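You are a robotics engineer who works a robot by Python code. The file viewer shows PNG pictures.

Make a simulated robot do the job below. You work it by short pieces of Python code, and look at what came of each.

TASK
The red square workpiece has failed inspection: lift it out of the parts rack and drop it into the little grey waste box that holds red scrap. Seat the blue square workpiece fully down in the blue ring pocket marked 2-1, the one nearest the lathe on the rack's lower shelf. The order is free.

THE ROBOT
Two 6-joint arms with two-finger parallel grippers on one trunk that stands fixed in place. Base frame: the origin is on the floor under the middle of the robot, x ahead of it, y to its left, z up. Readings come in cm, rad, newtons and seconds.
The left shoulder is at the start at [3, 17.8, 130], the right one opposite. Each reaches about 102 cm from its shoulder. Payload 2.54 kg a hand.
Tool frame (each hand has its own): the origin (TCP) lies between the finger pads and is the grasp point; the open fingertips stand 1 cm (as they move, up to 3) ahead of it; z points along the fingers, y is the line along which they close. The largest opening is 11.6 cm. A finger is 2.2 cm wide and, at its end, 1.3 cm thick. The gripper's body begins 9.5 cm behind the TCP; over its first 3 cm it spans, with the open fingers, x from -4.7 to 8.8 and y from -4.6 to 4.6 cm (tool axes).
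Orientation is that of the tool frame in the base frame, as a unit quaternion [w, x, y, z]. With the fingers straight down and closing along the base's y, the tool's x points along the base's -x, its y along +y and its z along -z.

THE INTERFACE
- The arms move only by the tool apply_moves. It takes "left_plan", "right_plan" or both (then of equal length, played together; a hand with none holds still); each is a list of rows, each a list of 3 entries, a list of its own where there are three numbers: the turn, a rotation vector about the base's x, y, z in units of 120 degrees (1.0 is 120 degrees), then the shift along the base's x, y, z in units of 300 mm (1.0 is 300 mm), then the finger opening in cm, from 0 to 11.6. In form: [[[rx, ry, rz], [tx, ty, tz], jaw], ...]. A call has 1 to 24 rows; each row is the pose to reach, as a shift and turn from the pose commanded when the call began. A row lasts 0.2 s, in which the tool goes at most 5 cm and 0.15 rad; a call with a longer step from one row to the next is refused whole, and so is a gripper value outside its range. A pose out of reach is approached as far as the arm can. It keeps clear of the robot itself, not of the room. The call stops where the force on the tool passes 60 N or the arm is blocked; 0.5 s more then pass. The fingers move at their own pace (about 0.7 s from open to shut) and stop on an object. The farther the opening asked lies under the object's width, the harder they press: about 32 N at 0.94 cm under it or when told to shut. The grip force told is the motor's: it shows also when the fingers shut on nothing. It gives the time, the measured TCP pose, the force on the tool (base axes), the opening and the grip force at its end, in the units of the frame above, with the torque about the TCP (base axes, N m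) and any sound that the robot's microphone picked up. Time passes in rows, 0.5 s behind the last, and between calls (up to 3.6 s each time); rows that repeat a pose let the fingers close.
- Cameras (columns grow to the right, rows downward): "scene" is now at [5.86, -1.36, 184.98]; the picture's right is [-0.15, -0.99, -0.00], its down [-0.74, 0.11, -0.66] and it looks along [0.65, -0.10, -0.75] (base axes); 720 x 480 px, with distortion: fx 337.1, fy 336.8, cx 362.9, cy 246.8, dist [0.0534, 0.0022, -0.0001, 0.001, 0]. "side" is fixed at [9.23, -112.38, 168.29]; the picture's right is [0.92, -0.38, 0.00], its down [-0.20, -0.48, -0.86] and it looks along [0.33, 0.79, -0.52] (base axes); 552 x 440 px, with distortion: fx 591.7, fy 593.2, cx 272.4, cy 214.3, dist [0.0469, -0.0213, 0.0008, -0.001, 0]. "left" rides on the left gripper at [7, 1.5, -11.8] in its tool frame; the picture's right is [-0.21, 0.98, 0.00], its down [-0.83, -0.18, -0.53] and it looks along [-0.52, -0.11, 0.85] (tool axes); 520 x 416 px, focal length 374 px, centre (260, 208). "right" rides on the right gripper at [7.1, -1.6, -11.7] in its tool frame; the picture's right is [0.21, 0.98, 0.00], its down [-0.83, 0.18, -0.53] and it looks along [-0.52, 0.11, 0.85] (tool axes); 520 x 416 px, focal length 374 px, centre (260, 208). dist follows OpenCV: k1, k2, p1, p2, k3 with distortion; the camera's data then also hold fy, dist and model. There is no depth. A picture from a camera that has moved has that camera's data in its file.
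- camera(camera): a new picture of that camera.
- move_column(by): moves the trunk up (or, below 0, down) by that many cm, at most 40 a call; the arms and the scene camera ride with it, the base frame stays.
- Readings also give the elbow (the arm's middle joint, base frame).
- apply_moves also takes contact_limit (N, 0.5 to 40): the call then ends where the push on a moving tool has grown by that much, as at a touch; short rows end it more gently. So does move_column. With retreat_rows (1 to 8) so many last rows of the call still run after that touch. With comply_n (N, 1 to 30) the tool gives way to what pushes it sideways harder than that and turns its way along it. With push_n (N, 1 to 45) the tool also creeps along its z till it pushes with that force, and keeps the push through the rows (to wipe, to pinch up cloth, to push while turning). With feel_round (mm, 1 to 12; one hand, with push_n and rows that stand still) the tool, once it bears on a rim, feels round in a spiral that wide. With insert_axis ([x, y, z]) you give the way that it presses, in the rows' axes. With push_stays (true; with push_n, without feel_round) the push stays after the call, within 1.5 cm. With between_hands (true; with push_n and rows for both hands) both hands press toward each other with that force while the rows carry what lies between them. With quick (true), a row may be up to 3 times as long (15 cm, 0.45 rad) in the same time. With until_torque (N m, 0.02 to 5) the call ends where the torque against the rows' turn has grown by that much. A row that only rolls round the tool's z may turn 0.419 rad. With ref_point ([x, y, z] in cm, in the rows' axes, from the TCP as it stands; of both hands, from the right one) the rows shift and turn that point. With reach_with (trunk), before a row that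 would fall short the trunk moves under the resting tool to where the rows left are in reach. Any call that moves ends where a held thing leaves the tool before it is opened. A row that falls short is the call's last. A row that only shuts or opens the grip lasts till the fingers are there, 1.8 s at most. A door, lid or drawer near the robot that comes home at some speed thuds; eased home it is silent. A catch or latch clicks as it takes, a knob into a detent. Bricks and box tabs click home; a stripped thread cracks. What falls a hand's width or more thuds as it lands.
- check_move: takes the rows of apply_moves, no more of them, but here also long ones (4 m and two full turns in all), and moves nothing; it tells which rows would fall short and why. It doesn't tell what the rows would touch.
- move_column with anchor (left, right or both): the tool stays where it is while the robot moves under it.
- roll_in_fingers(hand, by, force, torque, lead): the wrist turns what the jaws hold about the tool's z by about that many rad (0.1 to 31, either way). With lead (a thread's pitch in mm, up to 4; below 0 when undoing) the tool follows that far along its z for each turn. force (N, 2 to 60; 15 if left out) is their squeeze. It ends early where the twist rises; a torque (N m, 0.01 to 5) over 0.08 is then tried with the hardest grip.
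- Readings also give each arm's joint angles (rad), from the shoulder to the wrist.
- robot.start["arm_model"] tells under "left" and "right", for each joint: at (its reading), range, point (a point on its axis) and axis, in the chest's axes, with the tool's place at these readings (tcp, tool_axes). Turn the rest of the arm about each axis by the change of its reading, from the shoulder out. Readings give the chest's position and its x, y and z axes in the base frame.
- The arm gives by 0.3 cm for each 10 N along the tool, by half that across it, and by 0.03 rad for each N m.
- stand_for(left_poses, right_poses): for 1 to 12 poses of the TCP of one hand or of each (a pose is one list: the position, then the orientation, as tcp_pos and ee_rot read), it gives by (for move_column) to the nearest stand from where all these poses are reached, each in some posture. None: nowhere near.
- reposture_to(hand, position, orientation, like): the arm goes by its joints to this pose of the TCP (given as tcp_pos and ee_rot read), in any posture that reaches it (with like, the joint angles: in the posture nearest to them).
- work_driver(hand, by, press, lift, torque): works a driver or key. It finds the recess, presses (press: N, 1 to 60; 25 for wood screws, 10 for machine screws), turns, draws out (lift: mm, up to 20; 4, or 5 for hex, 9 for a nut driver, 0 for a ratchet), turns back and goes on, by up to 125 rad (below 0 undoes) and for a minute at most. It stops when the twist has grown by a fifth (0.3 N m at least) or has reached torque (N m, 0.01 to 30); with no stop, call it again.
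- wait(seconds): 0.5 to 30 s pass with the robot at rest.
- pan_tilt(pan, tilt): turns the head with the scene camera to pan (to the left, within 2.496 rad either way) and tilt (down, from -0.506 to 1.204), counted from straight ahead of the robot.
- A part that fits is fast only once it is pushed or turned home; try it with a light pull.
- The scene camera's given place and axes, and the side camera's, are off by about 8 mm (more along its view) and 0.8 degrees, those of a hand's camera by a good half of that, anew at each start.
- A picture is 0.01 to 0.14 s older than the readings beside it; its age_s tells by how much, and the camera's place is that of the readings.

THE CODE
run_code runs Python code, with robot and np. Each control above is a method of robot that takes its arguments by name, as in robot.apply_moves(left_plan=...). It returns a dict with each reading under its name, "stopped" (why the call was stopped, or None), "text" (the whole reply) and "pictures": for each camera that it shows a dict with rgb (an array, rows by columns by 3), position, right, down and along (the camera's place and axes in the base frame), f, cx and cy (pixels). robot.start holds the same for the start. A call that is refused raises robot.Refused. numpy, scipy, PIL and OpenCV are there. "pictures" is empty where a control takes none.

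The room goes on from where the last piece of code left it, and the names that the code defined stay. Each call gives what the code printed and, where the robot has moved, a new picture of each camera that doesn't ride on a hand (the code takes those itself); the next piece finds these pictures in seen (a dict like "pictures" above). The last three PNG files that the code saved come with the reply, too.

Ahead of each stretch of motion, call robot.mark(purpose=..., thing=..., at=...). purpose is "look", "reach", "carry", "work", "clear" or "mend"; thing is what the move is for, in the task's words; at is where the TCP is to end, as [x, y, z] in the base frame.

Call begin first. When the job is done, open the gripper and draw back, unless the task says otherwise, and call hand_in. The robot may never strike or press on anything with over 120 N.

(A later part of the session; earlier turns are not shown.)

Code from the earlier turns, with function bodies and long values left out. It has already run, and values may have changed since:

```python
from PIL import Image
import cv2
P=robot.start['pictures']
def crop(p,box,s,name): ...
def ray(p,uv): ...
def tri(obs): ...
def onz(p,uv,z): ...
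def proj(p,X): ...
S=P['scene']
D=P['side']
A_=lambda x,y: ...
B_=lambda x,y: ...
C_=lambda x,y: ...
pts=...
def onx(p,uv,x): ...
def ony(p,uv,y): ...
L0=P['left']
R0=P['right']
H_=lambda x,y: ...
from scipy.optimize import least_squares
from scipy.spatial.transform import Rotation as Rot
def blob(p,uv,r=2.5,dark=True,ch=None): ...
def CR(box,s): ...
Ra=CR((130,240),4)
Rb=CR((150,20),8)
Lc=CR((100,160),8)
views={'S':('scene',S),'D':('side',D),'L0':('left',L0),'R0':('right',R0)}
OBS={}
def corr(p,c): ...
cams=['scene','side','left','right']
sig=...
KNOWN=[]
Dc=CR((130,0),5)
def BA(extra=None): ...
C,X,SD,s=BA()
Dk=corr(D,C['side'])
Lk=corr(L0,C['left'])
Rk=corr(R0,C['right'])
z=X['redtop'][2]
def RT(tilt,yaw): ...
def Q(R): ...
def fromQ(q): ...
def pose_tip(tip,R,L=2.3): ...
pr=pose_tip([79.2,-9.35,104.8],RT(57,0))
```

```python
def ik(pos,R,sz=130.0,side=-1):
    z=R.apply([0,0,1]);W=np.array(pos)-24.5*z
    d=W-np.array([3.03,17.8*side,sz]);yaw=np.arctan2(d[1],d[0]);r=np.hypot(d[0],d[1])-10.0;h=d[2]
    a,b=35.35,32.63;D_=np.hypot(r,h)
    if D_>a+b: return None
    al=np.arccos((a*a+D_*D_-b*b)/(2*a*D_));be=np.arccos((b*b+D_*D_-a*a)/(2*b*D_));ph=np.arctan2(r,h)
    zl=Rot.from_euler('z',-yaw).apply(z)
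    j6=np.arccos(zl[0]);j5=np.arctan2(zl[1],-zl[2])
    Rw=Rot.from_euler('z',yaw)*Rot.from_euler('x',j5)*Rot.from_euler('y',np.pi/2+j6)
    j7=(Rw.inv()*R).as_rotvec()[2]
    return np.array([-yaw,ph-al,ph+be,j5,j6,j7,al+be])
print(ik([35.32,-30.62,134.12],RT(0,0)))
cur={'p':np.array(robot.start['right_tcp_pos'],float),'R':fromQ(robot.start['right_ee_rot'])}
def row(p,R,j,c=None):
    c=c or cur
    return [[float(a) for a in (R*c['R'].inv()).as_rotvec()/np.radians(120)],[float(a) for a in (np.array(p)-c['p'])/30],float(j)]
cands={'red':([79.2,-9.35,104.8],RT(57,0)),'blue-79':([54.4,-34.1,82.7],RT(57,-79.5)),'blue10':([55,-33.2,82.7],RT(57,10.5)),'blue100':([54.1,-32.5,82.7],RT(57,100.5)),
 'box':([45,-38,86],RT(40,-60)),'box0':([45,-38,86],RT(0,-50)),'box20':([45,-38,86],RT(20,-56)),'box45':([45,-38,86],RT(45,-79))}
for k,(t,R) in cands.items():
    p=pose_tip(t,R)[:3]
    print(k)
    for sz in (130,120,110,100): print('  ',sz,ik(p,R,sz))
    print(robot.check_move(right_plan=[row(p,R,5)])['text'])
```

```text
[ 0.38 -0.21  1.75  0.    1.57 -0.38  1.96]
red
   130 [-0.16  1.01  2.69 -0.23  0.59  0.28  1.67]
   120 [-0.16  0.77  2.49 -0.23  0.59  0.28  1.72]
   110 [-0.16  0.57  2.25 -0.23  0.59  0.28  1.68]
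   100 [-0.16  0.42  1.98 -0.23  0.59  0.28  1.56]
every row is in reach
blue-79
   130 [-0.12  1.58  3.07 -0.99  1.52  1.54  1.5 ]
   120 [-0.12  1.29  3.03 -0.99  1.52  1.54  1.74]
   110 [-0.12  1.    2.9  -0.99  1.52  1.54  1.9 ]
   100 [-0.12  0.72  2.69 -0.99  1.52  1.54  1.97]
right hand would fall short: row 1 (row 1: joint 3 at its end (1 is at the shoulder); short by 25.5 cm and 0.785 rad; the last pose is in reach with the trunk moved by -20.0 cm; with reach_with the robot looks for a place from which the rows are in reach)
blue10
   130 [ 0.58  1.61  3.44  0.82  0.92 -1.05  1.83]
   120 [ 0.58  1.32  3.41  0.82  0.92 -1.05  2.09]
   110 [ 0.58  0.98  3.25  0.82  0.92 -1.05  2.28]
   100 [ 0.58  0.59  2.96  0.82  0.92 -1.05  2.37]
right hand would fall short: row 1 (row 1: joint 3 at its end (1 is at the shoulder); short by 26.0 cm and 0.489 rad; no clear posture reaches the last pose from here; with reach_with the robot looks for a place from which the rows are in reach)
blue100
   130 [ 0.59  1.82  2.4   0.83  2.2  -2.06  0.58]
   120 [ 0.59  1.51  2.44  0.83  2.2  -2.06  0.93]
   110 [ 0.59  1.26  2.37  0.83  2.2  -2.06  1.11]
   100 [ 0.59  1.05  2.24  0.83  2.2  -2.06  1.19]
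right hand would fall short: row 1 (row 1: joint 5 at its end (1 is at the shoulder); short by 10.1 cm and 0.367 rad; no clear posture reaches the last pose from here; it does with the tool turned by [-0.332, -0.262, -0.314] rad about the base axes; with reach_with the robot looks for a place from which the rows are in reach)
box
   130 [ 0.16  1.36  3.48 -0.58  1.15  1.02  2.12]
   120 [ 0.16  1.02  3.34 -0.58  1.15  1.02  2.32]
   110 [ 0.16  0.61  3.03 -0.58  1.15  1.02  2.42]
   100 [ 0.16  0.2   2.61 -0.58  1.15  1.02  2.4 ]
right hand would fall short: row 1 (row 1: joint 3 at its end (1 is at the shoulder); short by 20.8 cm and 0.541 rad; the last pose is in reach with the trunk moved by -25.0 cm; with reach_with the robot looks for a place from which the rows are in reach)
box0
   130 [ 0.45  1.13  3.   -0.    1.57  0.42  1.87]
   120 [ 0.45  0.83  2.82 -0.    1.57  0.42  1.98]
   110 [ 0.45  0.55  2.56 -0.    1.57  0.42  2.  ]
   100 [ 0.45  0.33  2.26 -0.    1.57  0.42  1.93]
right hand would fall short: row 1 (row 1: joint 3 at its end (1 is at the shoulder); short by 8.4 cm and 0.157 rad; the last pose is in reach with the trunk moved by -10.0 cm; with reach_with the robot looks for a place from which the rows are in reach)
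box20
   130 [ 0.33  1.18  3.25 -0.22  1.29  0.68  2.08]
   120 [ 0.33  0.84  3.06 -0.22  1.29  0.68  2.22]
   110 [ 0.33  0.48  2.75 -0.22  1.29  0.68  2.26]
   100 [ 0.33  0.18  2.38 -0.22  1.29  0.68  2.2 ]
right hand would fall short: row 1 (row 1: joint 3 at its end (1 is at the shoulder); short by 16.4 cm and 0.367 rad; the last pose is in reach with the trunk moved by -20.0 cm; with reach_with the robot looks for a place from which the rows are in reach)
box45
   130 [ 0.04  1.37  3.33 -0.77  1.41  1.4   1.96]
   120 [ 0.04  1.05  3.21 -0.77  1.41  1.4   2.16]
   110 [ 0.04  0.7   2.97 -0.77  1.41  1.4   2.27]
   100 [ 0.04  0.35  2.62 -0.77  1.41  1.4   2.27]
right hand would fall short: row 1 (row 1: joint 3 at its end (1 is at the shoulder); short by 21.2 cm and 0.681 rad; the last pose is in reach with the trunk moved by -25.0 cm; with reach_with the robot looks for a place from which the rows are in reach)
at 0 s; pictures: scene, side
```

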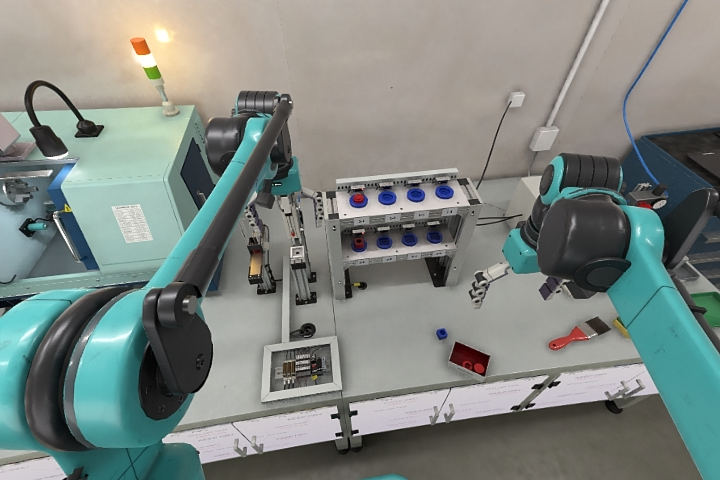

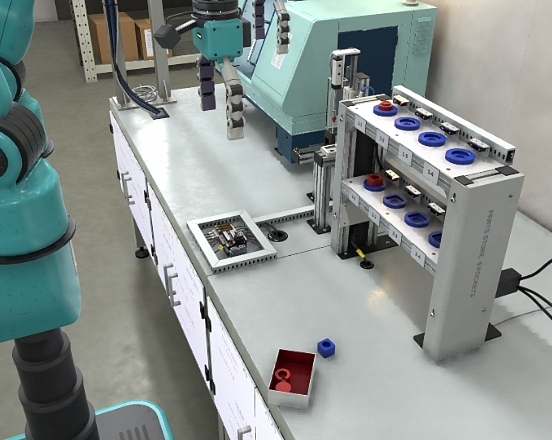

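```python
from scipy.interpolate import PchipInterpolator, CubicSpline
from scipy.spatial.transform import Slerp
def path(wps,n,ease=True,knots=None):
    # wps: list of (pos,R,jaw); starts from the commanded pose
    W=[(cur['p'],cur['R'],cur['j'])]+[(np.array(p,float),R,j) for p,R,j in wps]
    d=[max(np.linalg.norm(b[0]-a[0]),33*(b[1]*a[1].inv()).magnitude(),1e-3) for a,b in zip(W,W[1:])]
    k=np.r_[0,np.cumsum(d)]/sum(d) if knots is None else np.array(knots,float)
    t=np.arange(1,n+1)/n
    if ease:
        tt=np.linspace(0,1,401);v=np.clip(np.minimum(tt,1-tt)/0.25,0,1);v=0.12+np.sin(v*np.pi/2)**2;c=np.r_[0,np.cumsum((v[1:]+v[:-1])/2)];t=np.interp(t,tt,c/c[-1])
    pp=PchipInterpolator(k,np.array([w[0] for w in W]))(t)
    rv=PchipInterpolator(k,np.array([(w[1]*cur['R'].inv()).as_rotvec() for w in W]))(t)
    jj=np.interp(t,k,[w[2] for w in W])
    return [(p,Rot.from_rotvec(r)*cur['R'],j) for p,r,j in zip(pp,rv,jj)]
def rows(ps): return [row(*p) for p in ps]
def show(r):
    print('stopped',r['stopped'])
    for l in r['text'].split('\n'):
        if not l.startswith('left_') and not l.startswith('chest axes') and not l.startswith('head'): print(l)
    print('left',r['left_tcp_pos'])
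def go(ps,**kw):
    global last
    last=robot.apply_moves(right_plan=rows(ps),**kw)
    if last['stopped'] is None and 'push_n' not in kw: cur.update(p=np.array(ps[-1][0]),R=ps[-1][1],j=ps[-1][2])
    else: cur.update(p=np.array(last['right_tcp_pos'],float),R=fromQ(last['right_ee_rot']),j=ps[-1][2])
    show(last);return last
cur['j']=11.6
robot.mark(purpose='reach',thing='red square workpiece',at=[77.3,-9.35,106.0])
r=robot.move_column(by=-22);show(r)
cur.update(p=np.array(r['right_tcp_pos'],float),R=fromQ(r['right_ee_rot']))
ps=path([([66,-9.35,110.5],RT(57,0),4.6)],14)
print(robot.check_move(right_plan=rows(ps))['text'])
def snap(c): return robot.camera(camera=c)['pictures'][c]
R1=snap('right');L1=snap('left');S1=snap('scene');D1=snap('side');r1=r
crop(R1,(0,0,520,416),2,'a.png');crop(L1,(0,0,520,416),2,'b.png')
```

```text
stopped None
time_s: 3.1
right_tcp_pos: [35.22, -30.68, 112.26]
right_ee_rot: [-0.001, -0.001, 1.0, 0.0]
right_wrist_force: [-0.4, 0.9, 0.2]
right_moment: [0.01, -0.01, 0.02]
right_opening: 11.6
right_grasp_force: 0.0
right_joint angles: [0.38, -0.22, 0.0, 1.745, 0.0, 1.571, -0.38]
right_elbow: [-4.24, -14.86, 142.59]
trunk travel left (down, up): [-12.8, 41.2]
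chest position: [0.25, -0.04, 107.87]
left [60.09, 8.42, 111.63]
every row is in reach
at 3 s; pictures: scene, side, a.png, b.png
```

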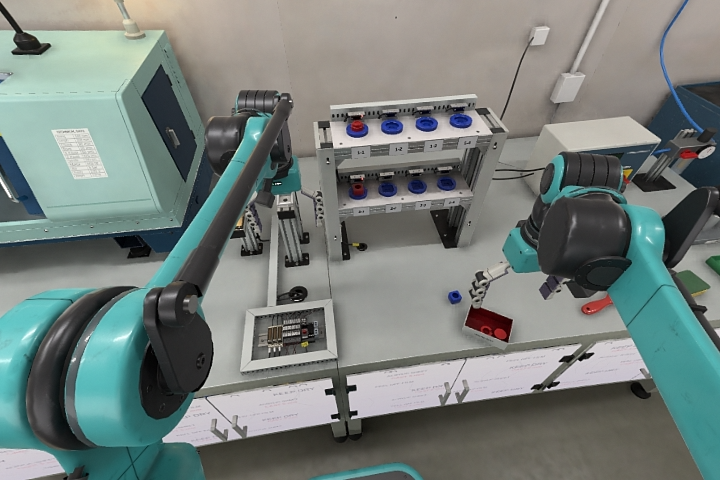

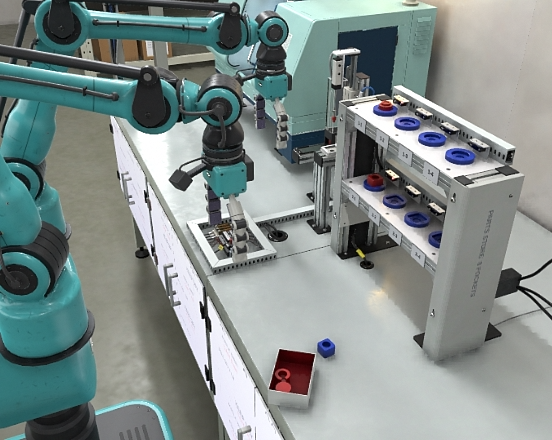

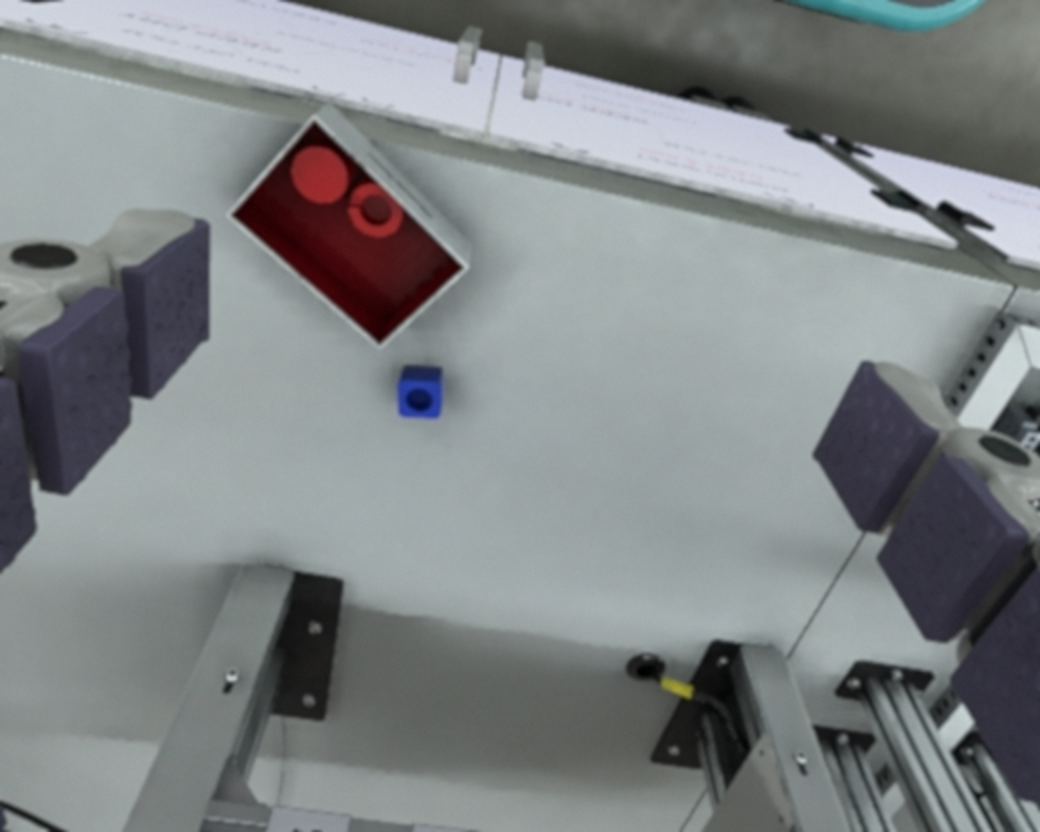

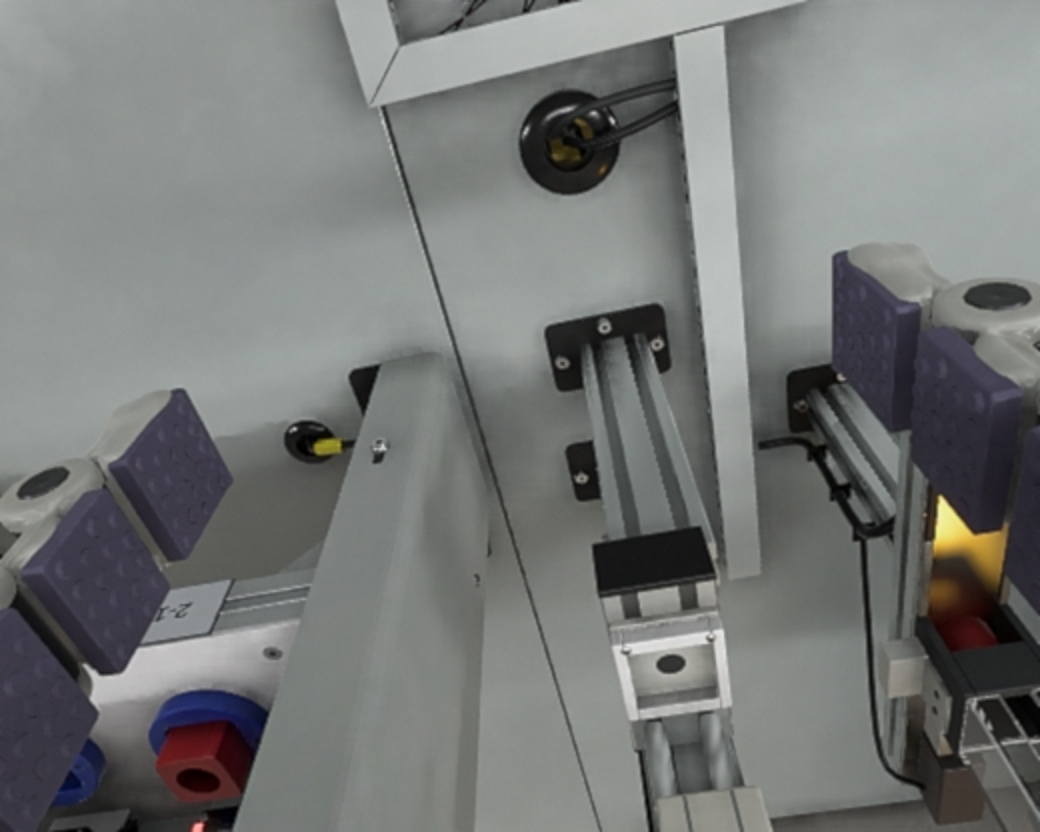

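```python
robot.mark(purpose='reach',thing='red square workpiece',at=[77.3,-9.35,106.0])
r2=go(ps)
R2=snap('right');L2=snap('left');S2=snap('scene');D2=snap('side')
crop(R2,(0,0,520,416),2,'a.png');crop(L2,(0,0,520,416),2,'b.png');crop(D2,(200,40,440,240),5,'c.png')
```

```text
stopped None
time_s: 7.2
right_tcp_pos: [65.98, -9.35, 110.35]
right_ee_rot: [0.477, 0.001, 0.879, 0.001]
right_wrist_force: [0.6, 0.5, -0.2]
right_moment: [0.01, 0.03, -0.02]
right_opening: 4.63
right_grasp_force: 0.1
right_joint angles: [-0.201, 0.178, 0.0, 2.187, -0.3, 0.604, 0.361]
right_elbow: [9.13, -16.46, 142.89]
right joints allow a turn about the tool's z of: [2.618, -3.316]
trunk travel left (down, up): [-12.8, 41.2]
chest position: [0.28, 0.01, 107.88]
left [60.1, 8.44, 111.52]
at 7 s; pictures: scene, side, a.png, b.png, c.png
```

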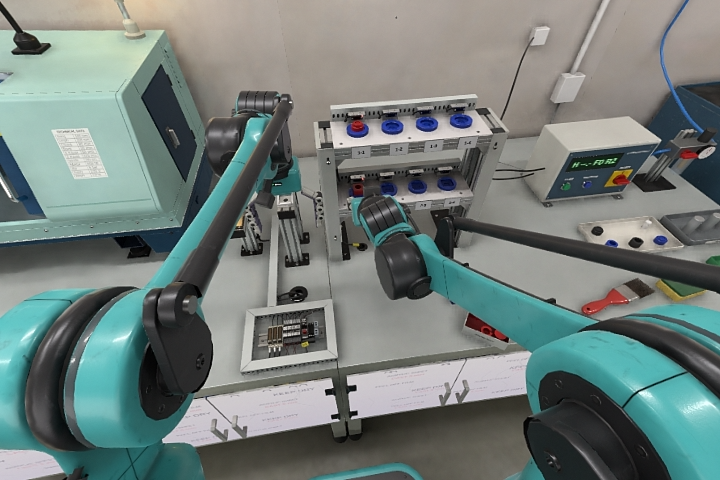

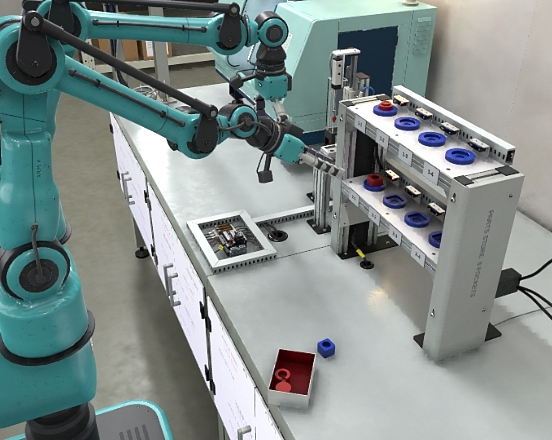

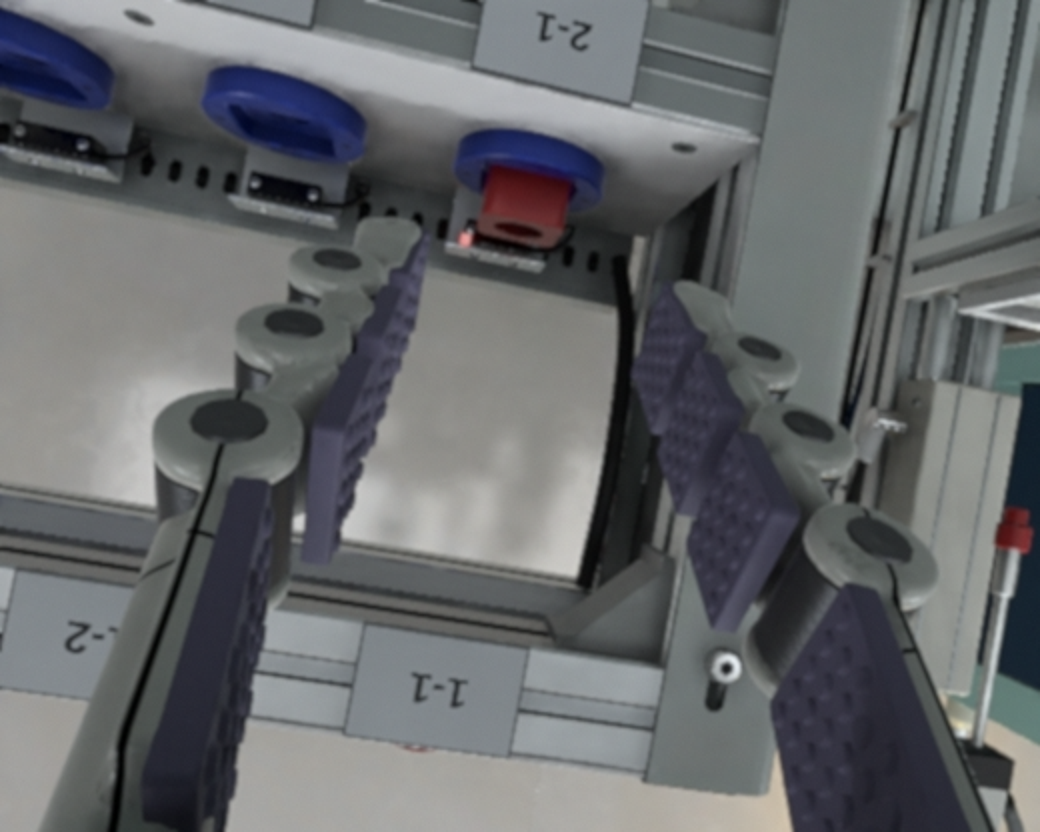

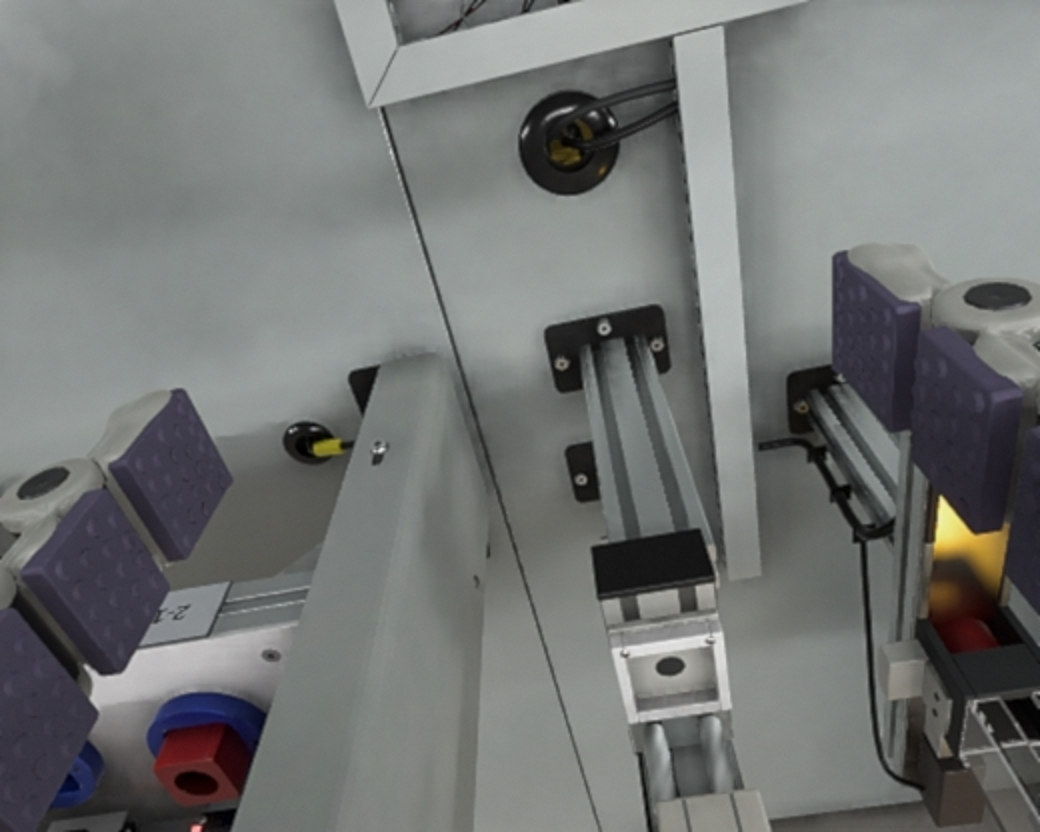

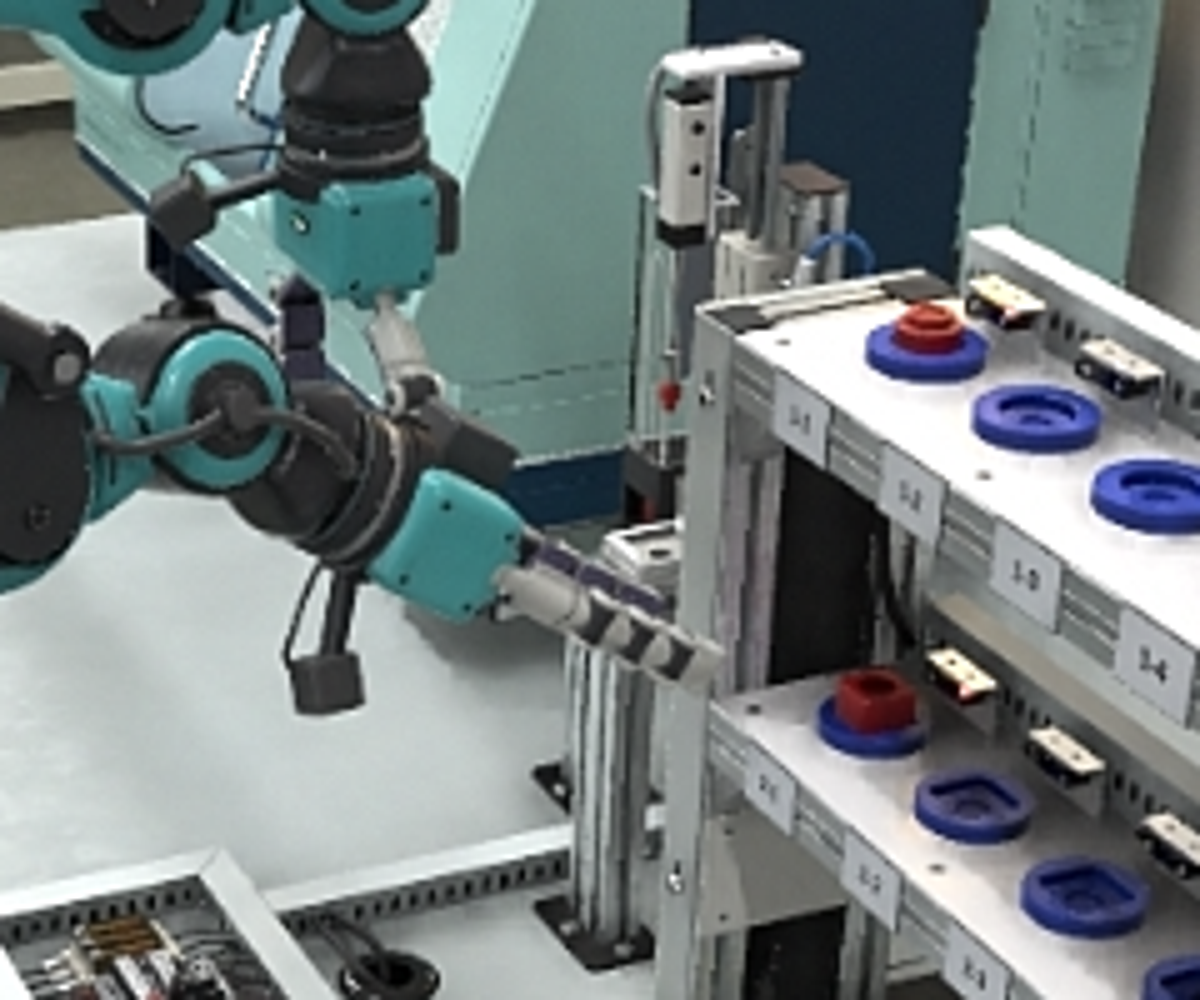

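```python
crop(R2,(160,20,400,230),5,'a.png');crop(S2,(570,200,700,265),8,'b.png');crop(L2,(50,280,170,416),8,'c.png')
```

```text
at 7 s; pictures: a.png, b.png, c.png
```

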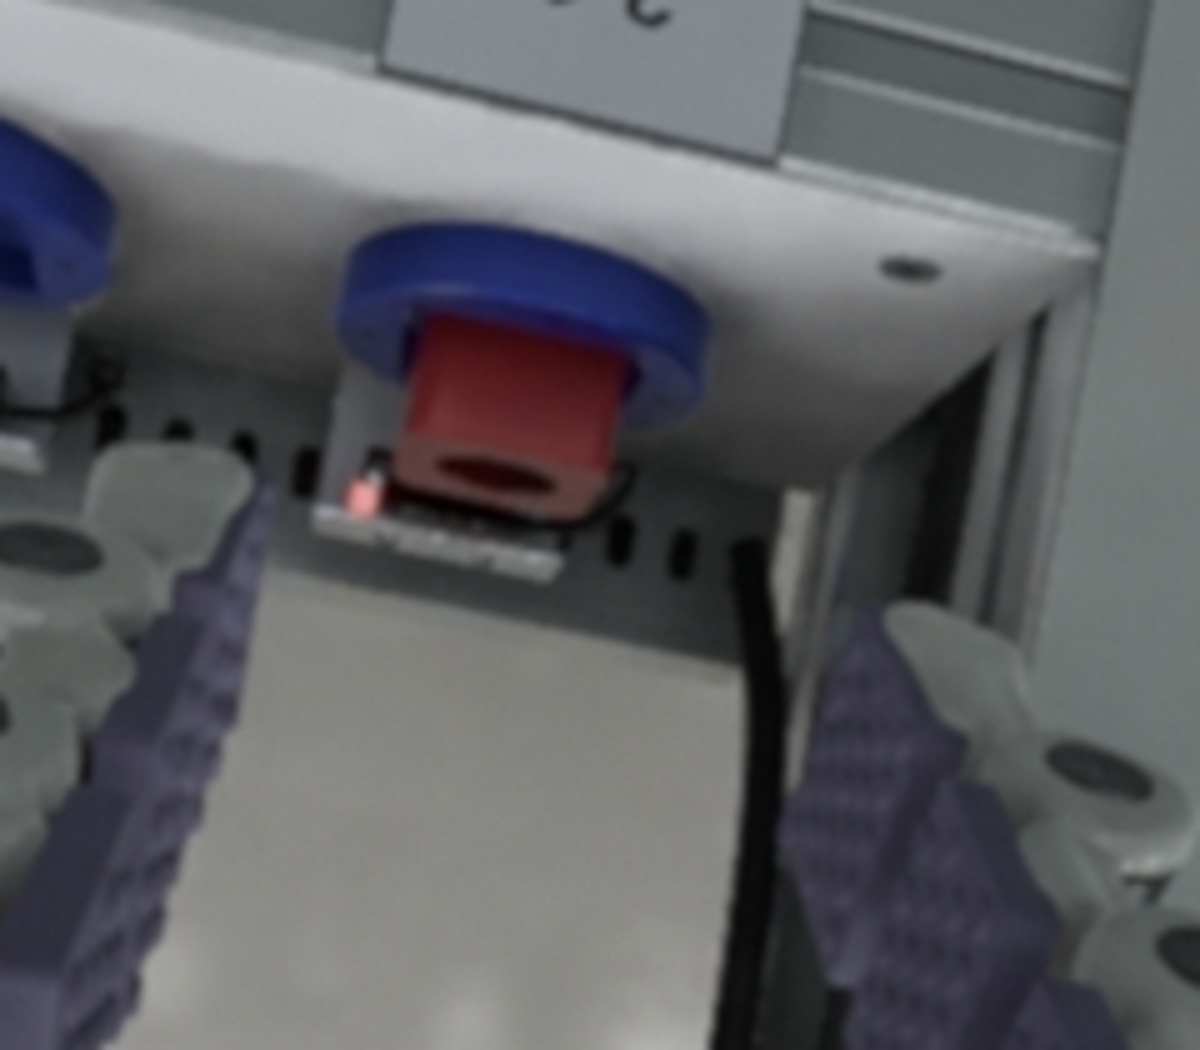

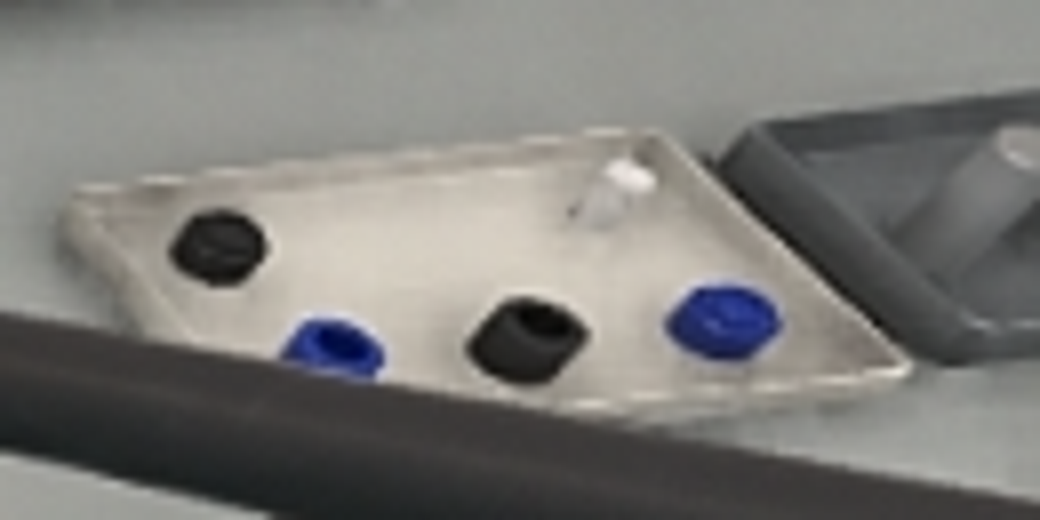

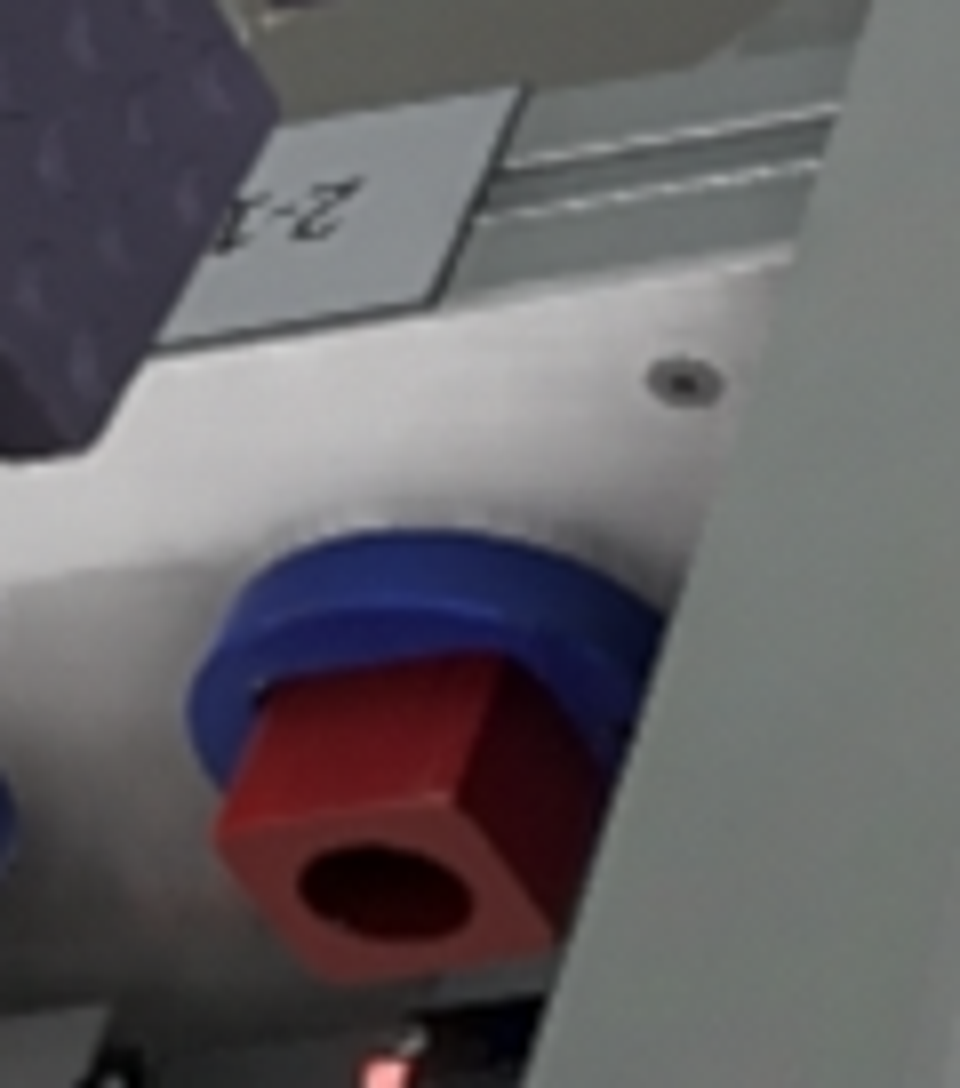

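```python
crop(R1,(105,45,245,220),6,'a.png');crop(S2,(300,90,520,230),5,'b.png');crop(D2,(250,105,360,195),10,'c.png')
```

```text
at 7 s; pictures: a.png, b.png, c.png
```

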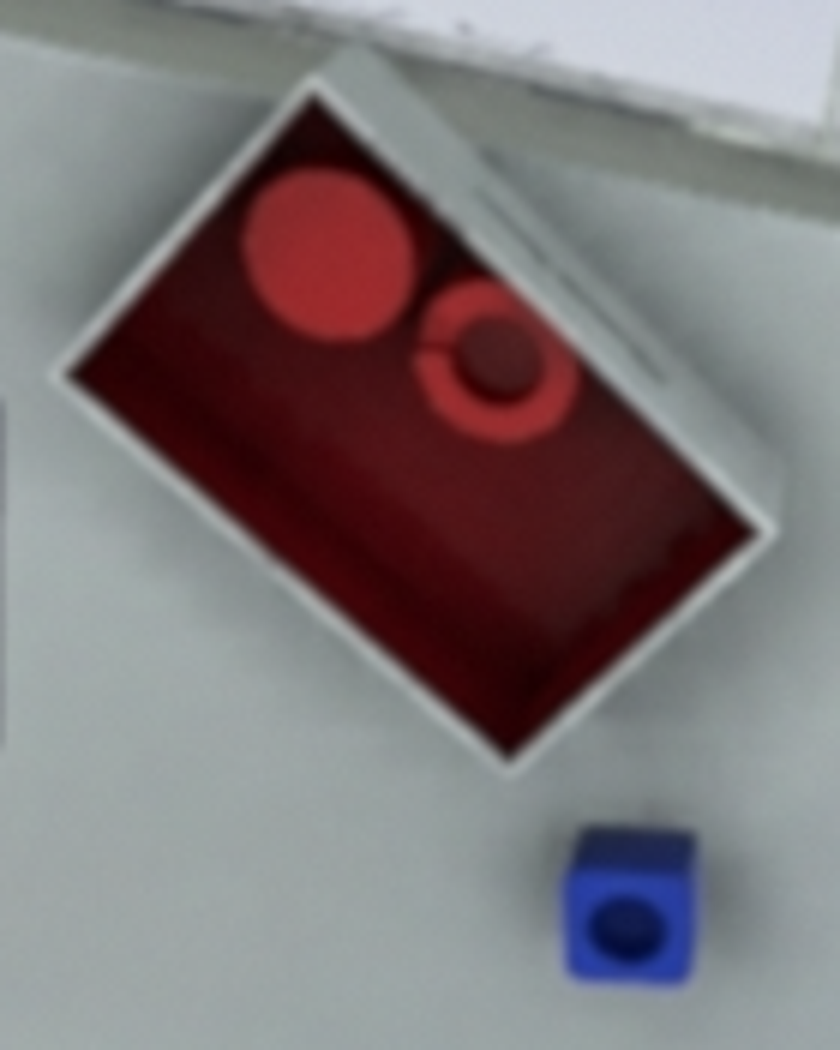

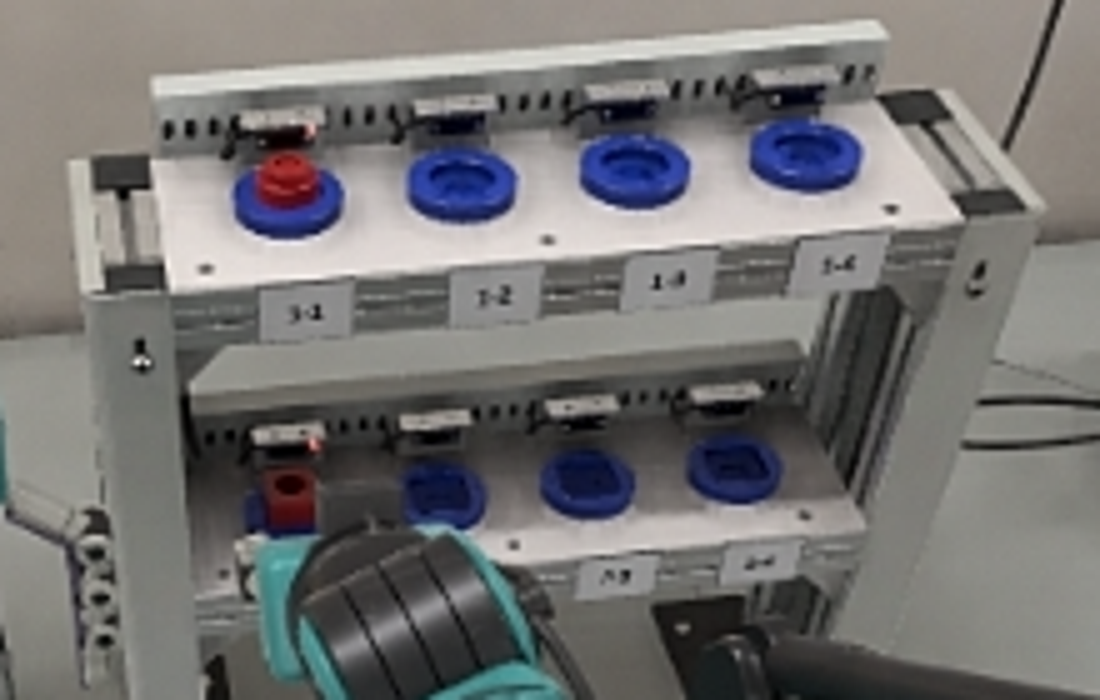

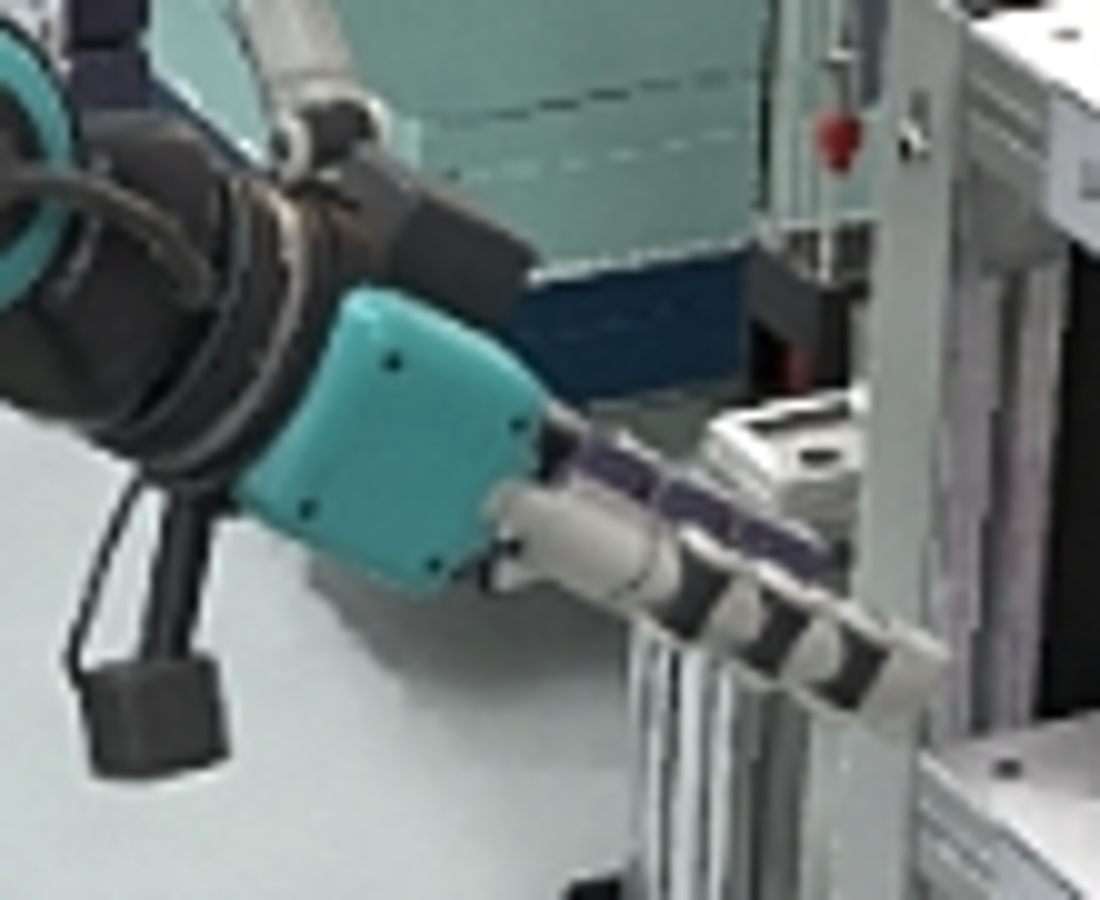

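```python
views.update(R1=('right',R1),R2=('right',R2),L2=('left',L2),S2=('scene',S2),S1=('scene',S1))
a2=CR((160,20),5);l2=CR((50,280),8);a1=CR((105,45),6);s2=CR((300,90),5);d2=CR((250,105),10)
OBS['redtop'].update(R2=a2(497,473),L2=l2(386,892),S2=s2(290,484))
OBS['screw lo L'].update(R2=blob(R2,a2(911,269),7),L2=blob(L2,l2(685,383),5.5))
OBS['screw lo M'].update(R2=blob(R2,H_(139,17),8),S2=blob(S2,s2(514,545)))
OBS['screw lo R'].update(S2=blob(S2,s2(805,515)))
for k,u in {'screw up L':(206,268),'screw up M':(548,240),'screw up R':(892,209)}.items(): OBS[k]['S2']=blob(S2,s2(*u))
for k,u in {'post FL':(134,278),'post BL':(121,171),'post FR':(990,202),'post BR':(915,106),'1-1red':(287,160)}.items(): OBS[k]['S2']=s2(*u)
OBS['blue']['R1']=a1(627,929)
for k,u in {'box1':(509,771),'box2':(56,374),'box3':(313,81),'box4':(771,531)}.items(): OBS[k]['R1']=a1(*u)
OBS['lab2-1'].update(R2=H_(563,30))
OBS['lab21 tl']={'R2':a2(779,160),'L2':l2(431,301),'L0':Lc(510,199),'R0':Ra(872,302)}
OBS['lab11 bl']={'R2':H_(528,648),'L0':Lc(228,824),'R0':Ra(964,659),'D':B_(176,285)}
OBS['lab11 tl']={'R2':H_(508,756),'L0':Lc(155,997),'S2':s2(258,290)}
OBS['lab11 tr']={'R2':H_(345,735),'D':B_(231,255),'S2':s2(352,281)}
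OBS['lab11 br']={'R2':H_(363,623),'D':B_(226,322),'S2':s2(353,335),'R0':Ra(838,648)}
OBS['post screw']={'R2':H_(726,667),'L0':Lc(668,706),'S2':s2(141,361),'D':d2(908,137)}
def T(r,h='right'): return np.array(r[h+'_tcp_pos'],float),fromQ(r[h+'_ee_rot'])
# camera mount in the tool frame, nominal
def camtool(p,r,h='right'):
    t,R=T(r,h);q=dict(p);q['position']=R.inv().apply(np.array(p['position'])-t)
    for k in ('right','down','along'): q[k]=R.inv().apply(np.array(p[k]))
    return q
for p,r in [(R0,robot.start),(R1,r1),(R2,r2)]:
    q=camtool(p,r);print(q['position'],np.round(q['along']*100,2),np.round(q['right']*100,2))
plate0=[blob(D,Dc(*u),2) for u in [(540,135),(544,260),(428,273),(421,147)]]
plate2=[blob(D2,d2(*u),2) for u in [(392,359),(519,424),(434,566),(307,508)]]
def extra(V,X):
    r=[]
    qa=camtool(V['D'],robot.start);qb=camtool(V['D'],r2)
    Y=[]
    for u0,u2 in zip(plate0,plate2):
        y,_=tri([(qa,u0),(qb,u2)]);Y.append(y);r+=list((proj(qa,y)[0]-u0)/0.4)+list((proj(qb,y)[0]-u2)/0.4)
    Y=np.array(Y);extra.Y=Y
    r.append(Y[:,0].mean()/0.08)
    q=camtool(V['R2'],r2);extra.K=[]
    for a,b in [((337,259),(759,349)),((294,322),(807,426)),((228,421),(880,539)),((44,255),(1005,450))]:
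        A=onx(q,H_(*a),1.2);B=onx(q,H_(*b),1.2);extra.K.append((A,B))
        r+=[(A[1]+B[1])/0.08,(A[2]-B[2])/0.08]
    return r
C,X,SD,s=BA(extra)
print(s.cost,len(s.fun))
for c in C: print(c,C[c][:3],np.degrees(C[c][3:]))
for k in X: print(k,X[k],SD[k])
print(extra.Y);print(np.array(extra.K))
q=camtool(corr(R2,C['right']),r2)
print('tips',onx(q,a2(268,478),1.1),onx(q,a2(864,606),1.1),ony(q,a2(864,606),2.315),ony(q,a2(778,832),2.315),ony(q,a2(826,982),2.315),ony(q,a2(925,732),2.315))
print('open tips',ony(q,H_(207,221),-5.8),ony(q,H_(209,338),-5.8),ony(q,H_(864,362),5.8),ony(q,H_(814,455),5.8))
qd=camtool(corr(D2,C['side']),r2)
print('side tips',ony(qd,d2(948,660),-3.3),ony(qd,d2(902,738),-3.5))
print('block',[ony(qd,d2(*u),-1.8) for u in [(533,255),(422,197)]])
print('cam',[ony(qd,d2(*u),-2.9) for u in [(95,778),(228,760),(218,665)]])
```

```text
[  7.16  -1.52 -11.72] [-52.11  11.7   84.54] [21.25 97.71 -0.42]
[  7.01  -1.43 -11.64] [-52.11  11.44  84.58] [21.3  97.7  -0.08]
[  6.98  -1.46 -11.78] [-52.09  11.33  84.61] [21.58 97.64  0.21]
34.99427445972365 257
scene [-0.94 -0.    0.21] [ 0.16 -0.39 -0.05]
side [-0.48  0.   -0.39] [-0.07  0.68  0.39]
left [ 0.   -0.14  0.54] [-0.31  0.34  0.37]
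right [-0.33  0.59  0.9 ] [-0.12 -0.14 -0.31]
redtop [ 79.19  -9.31 104.56] [0.12 0.05 0.1 ]
1-1red [ 79.73  -9.48 122.63] [0.14 0.08 0.13]
screw up L [ 75.15  -5.13 120.5 ] [0.1  0.05 0.09]
screw up M [ 75.15 -21.08 120.5 ] [0.1  0.06 0.1 ]
screw up R [ 75.11 -37.56 120.5 ] [0.11 0.08 0.09]
screw lo L [ 75.19  -5.08 102.13] [0.1  0.05 0.1 ]
screw lo M [ 75.15 -21.08 102.12] [0.1  0.06 0.11]
screw lo R [ 75.11 -37.57 102.13] [0.11 0.08 0.1 ]
post FL [ 74.8   -1.84 120.59] [0.12 0.07 0.12]
post BL [ 84.23  -1.94 120.6 ] [0.15 0.08 0.12]
post FR [ 74.82 -42.21 120.59] [0.15 0.13 0.11]
post BR [ 84.21 -42.17 120.59] [0.17 0.13 0.11]
lab2-1 [ 73.66  -9.46 100.36] [0.13 0.05 0.12]
blue [ 54.78 -33.35  82.4 ] [0.16 0.09 0.22]
box1 [ 50.79 -36.13  83.79] [0.14 0.09 0.19]
box2 [ 44.66 -45.01  83.79] [0.13 0.11 0.19]
box3 [ 38.66 -40.89  83.79] [0.11 0.09 0.19]
box4 [ 44.75 -31.98  83.79] [0.12 0.08 0.19]
lab21 tl [ 73.7   -7.2  101.89] [0.11 0.05 0.11]
lab11 bl [ 73.61  -7.28 117.28] [0.1  0.05 0.1 ]
lab11 tl [ 73.57  -7.25 120.25] [0.1  0.05 0.1 ]
lab11 tr [ 73.59 -11.7  120.31] [0.13 0.05 0.1 ]
lab11 br [ 73.67 -11.78 117.33] [0.1  0.05 0.1 ]
post screw [ 73.36  -1.71 116.92] [0.1  0.05 0.1 ]
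[[ -1.71  -3.82 -14.19]
 [ -1.69  -3.91 -10.8 ]
 [  1.7   -3.83 -10.78]
 [  1.72  -3.91 -14.22]]
[[[ 1.2  -3.54 -0.07]
  [ 1.2   3.52 -0.1 ]]

 [[ 1.2  -3.6  -2.42]
  [ 1.2   3.58 -2.45]]

 [[ 1.2  -3.65 -4.84]
  [ 1.2   3.69 -4.79]]

 [[ 1.2  -6.97 -1.96]
  [ 1.2   6.98 -1.95]]]
tips [ 1.1  -2.37  2.36] [1.1  2.32 2.41] [1.1  2.31 2.41] [-1.08  2.31  2.62] [-0.91  2.31  0.06] [ 1.19  2.32 -0.01]
open tips [ 1.08 -5.8   0.64] [-1.14 -5.8   0.74] [1.06 5.8  0.65] [-1.06  5.8   0.66]
side tips [-1.07 -3.3   2.6 ] [ 0.88 -3.5   2.51]
block [array([ -4.63,  -1.8 , -11.22]), array([ -4.66,  -1.8 , -14.28])]
cam [array([  8.88,  -2.9 , -14.69]), array([  7.42,  -2.9 , -12.07]), array([  5.65,  -2.9 , -13.49])]
at 7 s; pictures: none, as the robot has not moved
```

```python
V={v:corr(p,C[c]) for v,(c,p) in views.items()}
def rect(p,origin,ex,ey,half,res=0.01):
    n=int(2*half/res);a=(np.arange(n)-n/2+.5)*res
    G=np.array(origin)[None,None]+a[None,:,None]*np.array(ex)+a[:,None,None]*np.array(ey)
    uv=proj(p,G.reshape(-1,3)).reshape(n,n,2).astype(np.float32)
    return cv2.remap(np.asarray(p['rgb']).astype(np.uint8),uv[...,0],uv[...,1],cv2.INTER_CUBIC)
def gam(im,g=0.65): return (255*(im/255.)**g).astype(np.uint8)
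def grid(im,step=100):
    im=im.copy();n=im.shape[0]
    for i in range(n//2%step,n,step):
        for j in range(n//2%step,n,step): cv2.drawMarker(im,(i,j),(255,255,0),cv2.MARKER_CROSS,7,1)
    return im
c=X['redtop']
top=[grid(gam(rect(V[v],c,[0,-1,0],[-1,0,0],2.0))) for v in ('L0','L2','R2')]
bot=[grid(gam(rect(V[v],c,[0,-1,0],[-1,0,0],2.0))) for v in ('R0','D','S2')]
Image.fromarray(np.vstack([np.hstack(top),np.hstack(bot)])).save('a.png')
print('ring top z',onx(V['R2'],a2(525,331),c[0]-1.55),onx(V['L2'],l2(400,660),c[0]-1.55))
ims=[]
for v in ('R0','D','S1'):
    ims.append(np.hstack([grid(gam(rect(V[v],[79.1,y,103.1],[0,-1,0],[-1,0,0],3.0,0.02)),50) for y in (-9.35,-17.8,-26.25,-34.7)]))
Image.fromarray(np.vstack(ims)).save('b.png')
b=X['blue']
Image.fromarray(np.hstack([grid(gam(rect(V[v],b,[0,-1,0],[-1,0,0],2.0))) for v in ('R0','R1','D')])).save('c.png')
```

```text
ring top z [ 77.64  -9.39 103.04] [ 77.64  -8.99 103.01]
at 7 s; pictures: a.png, b.png, c.png
```

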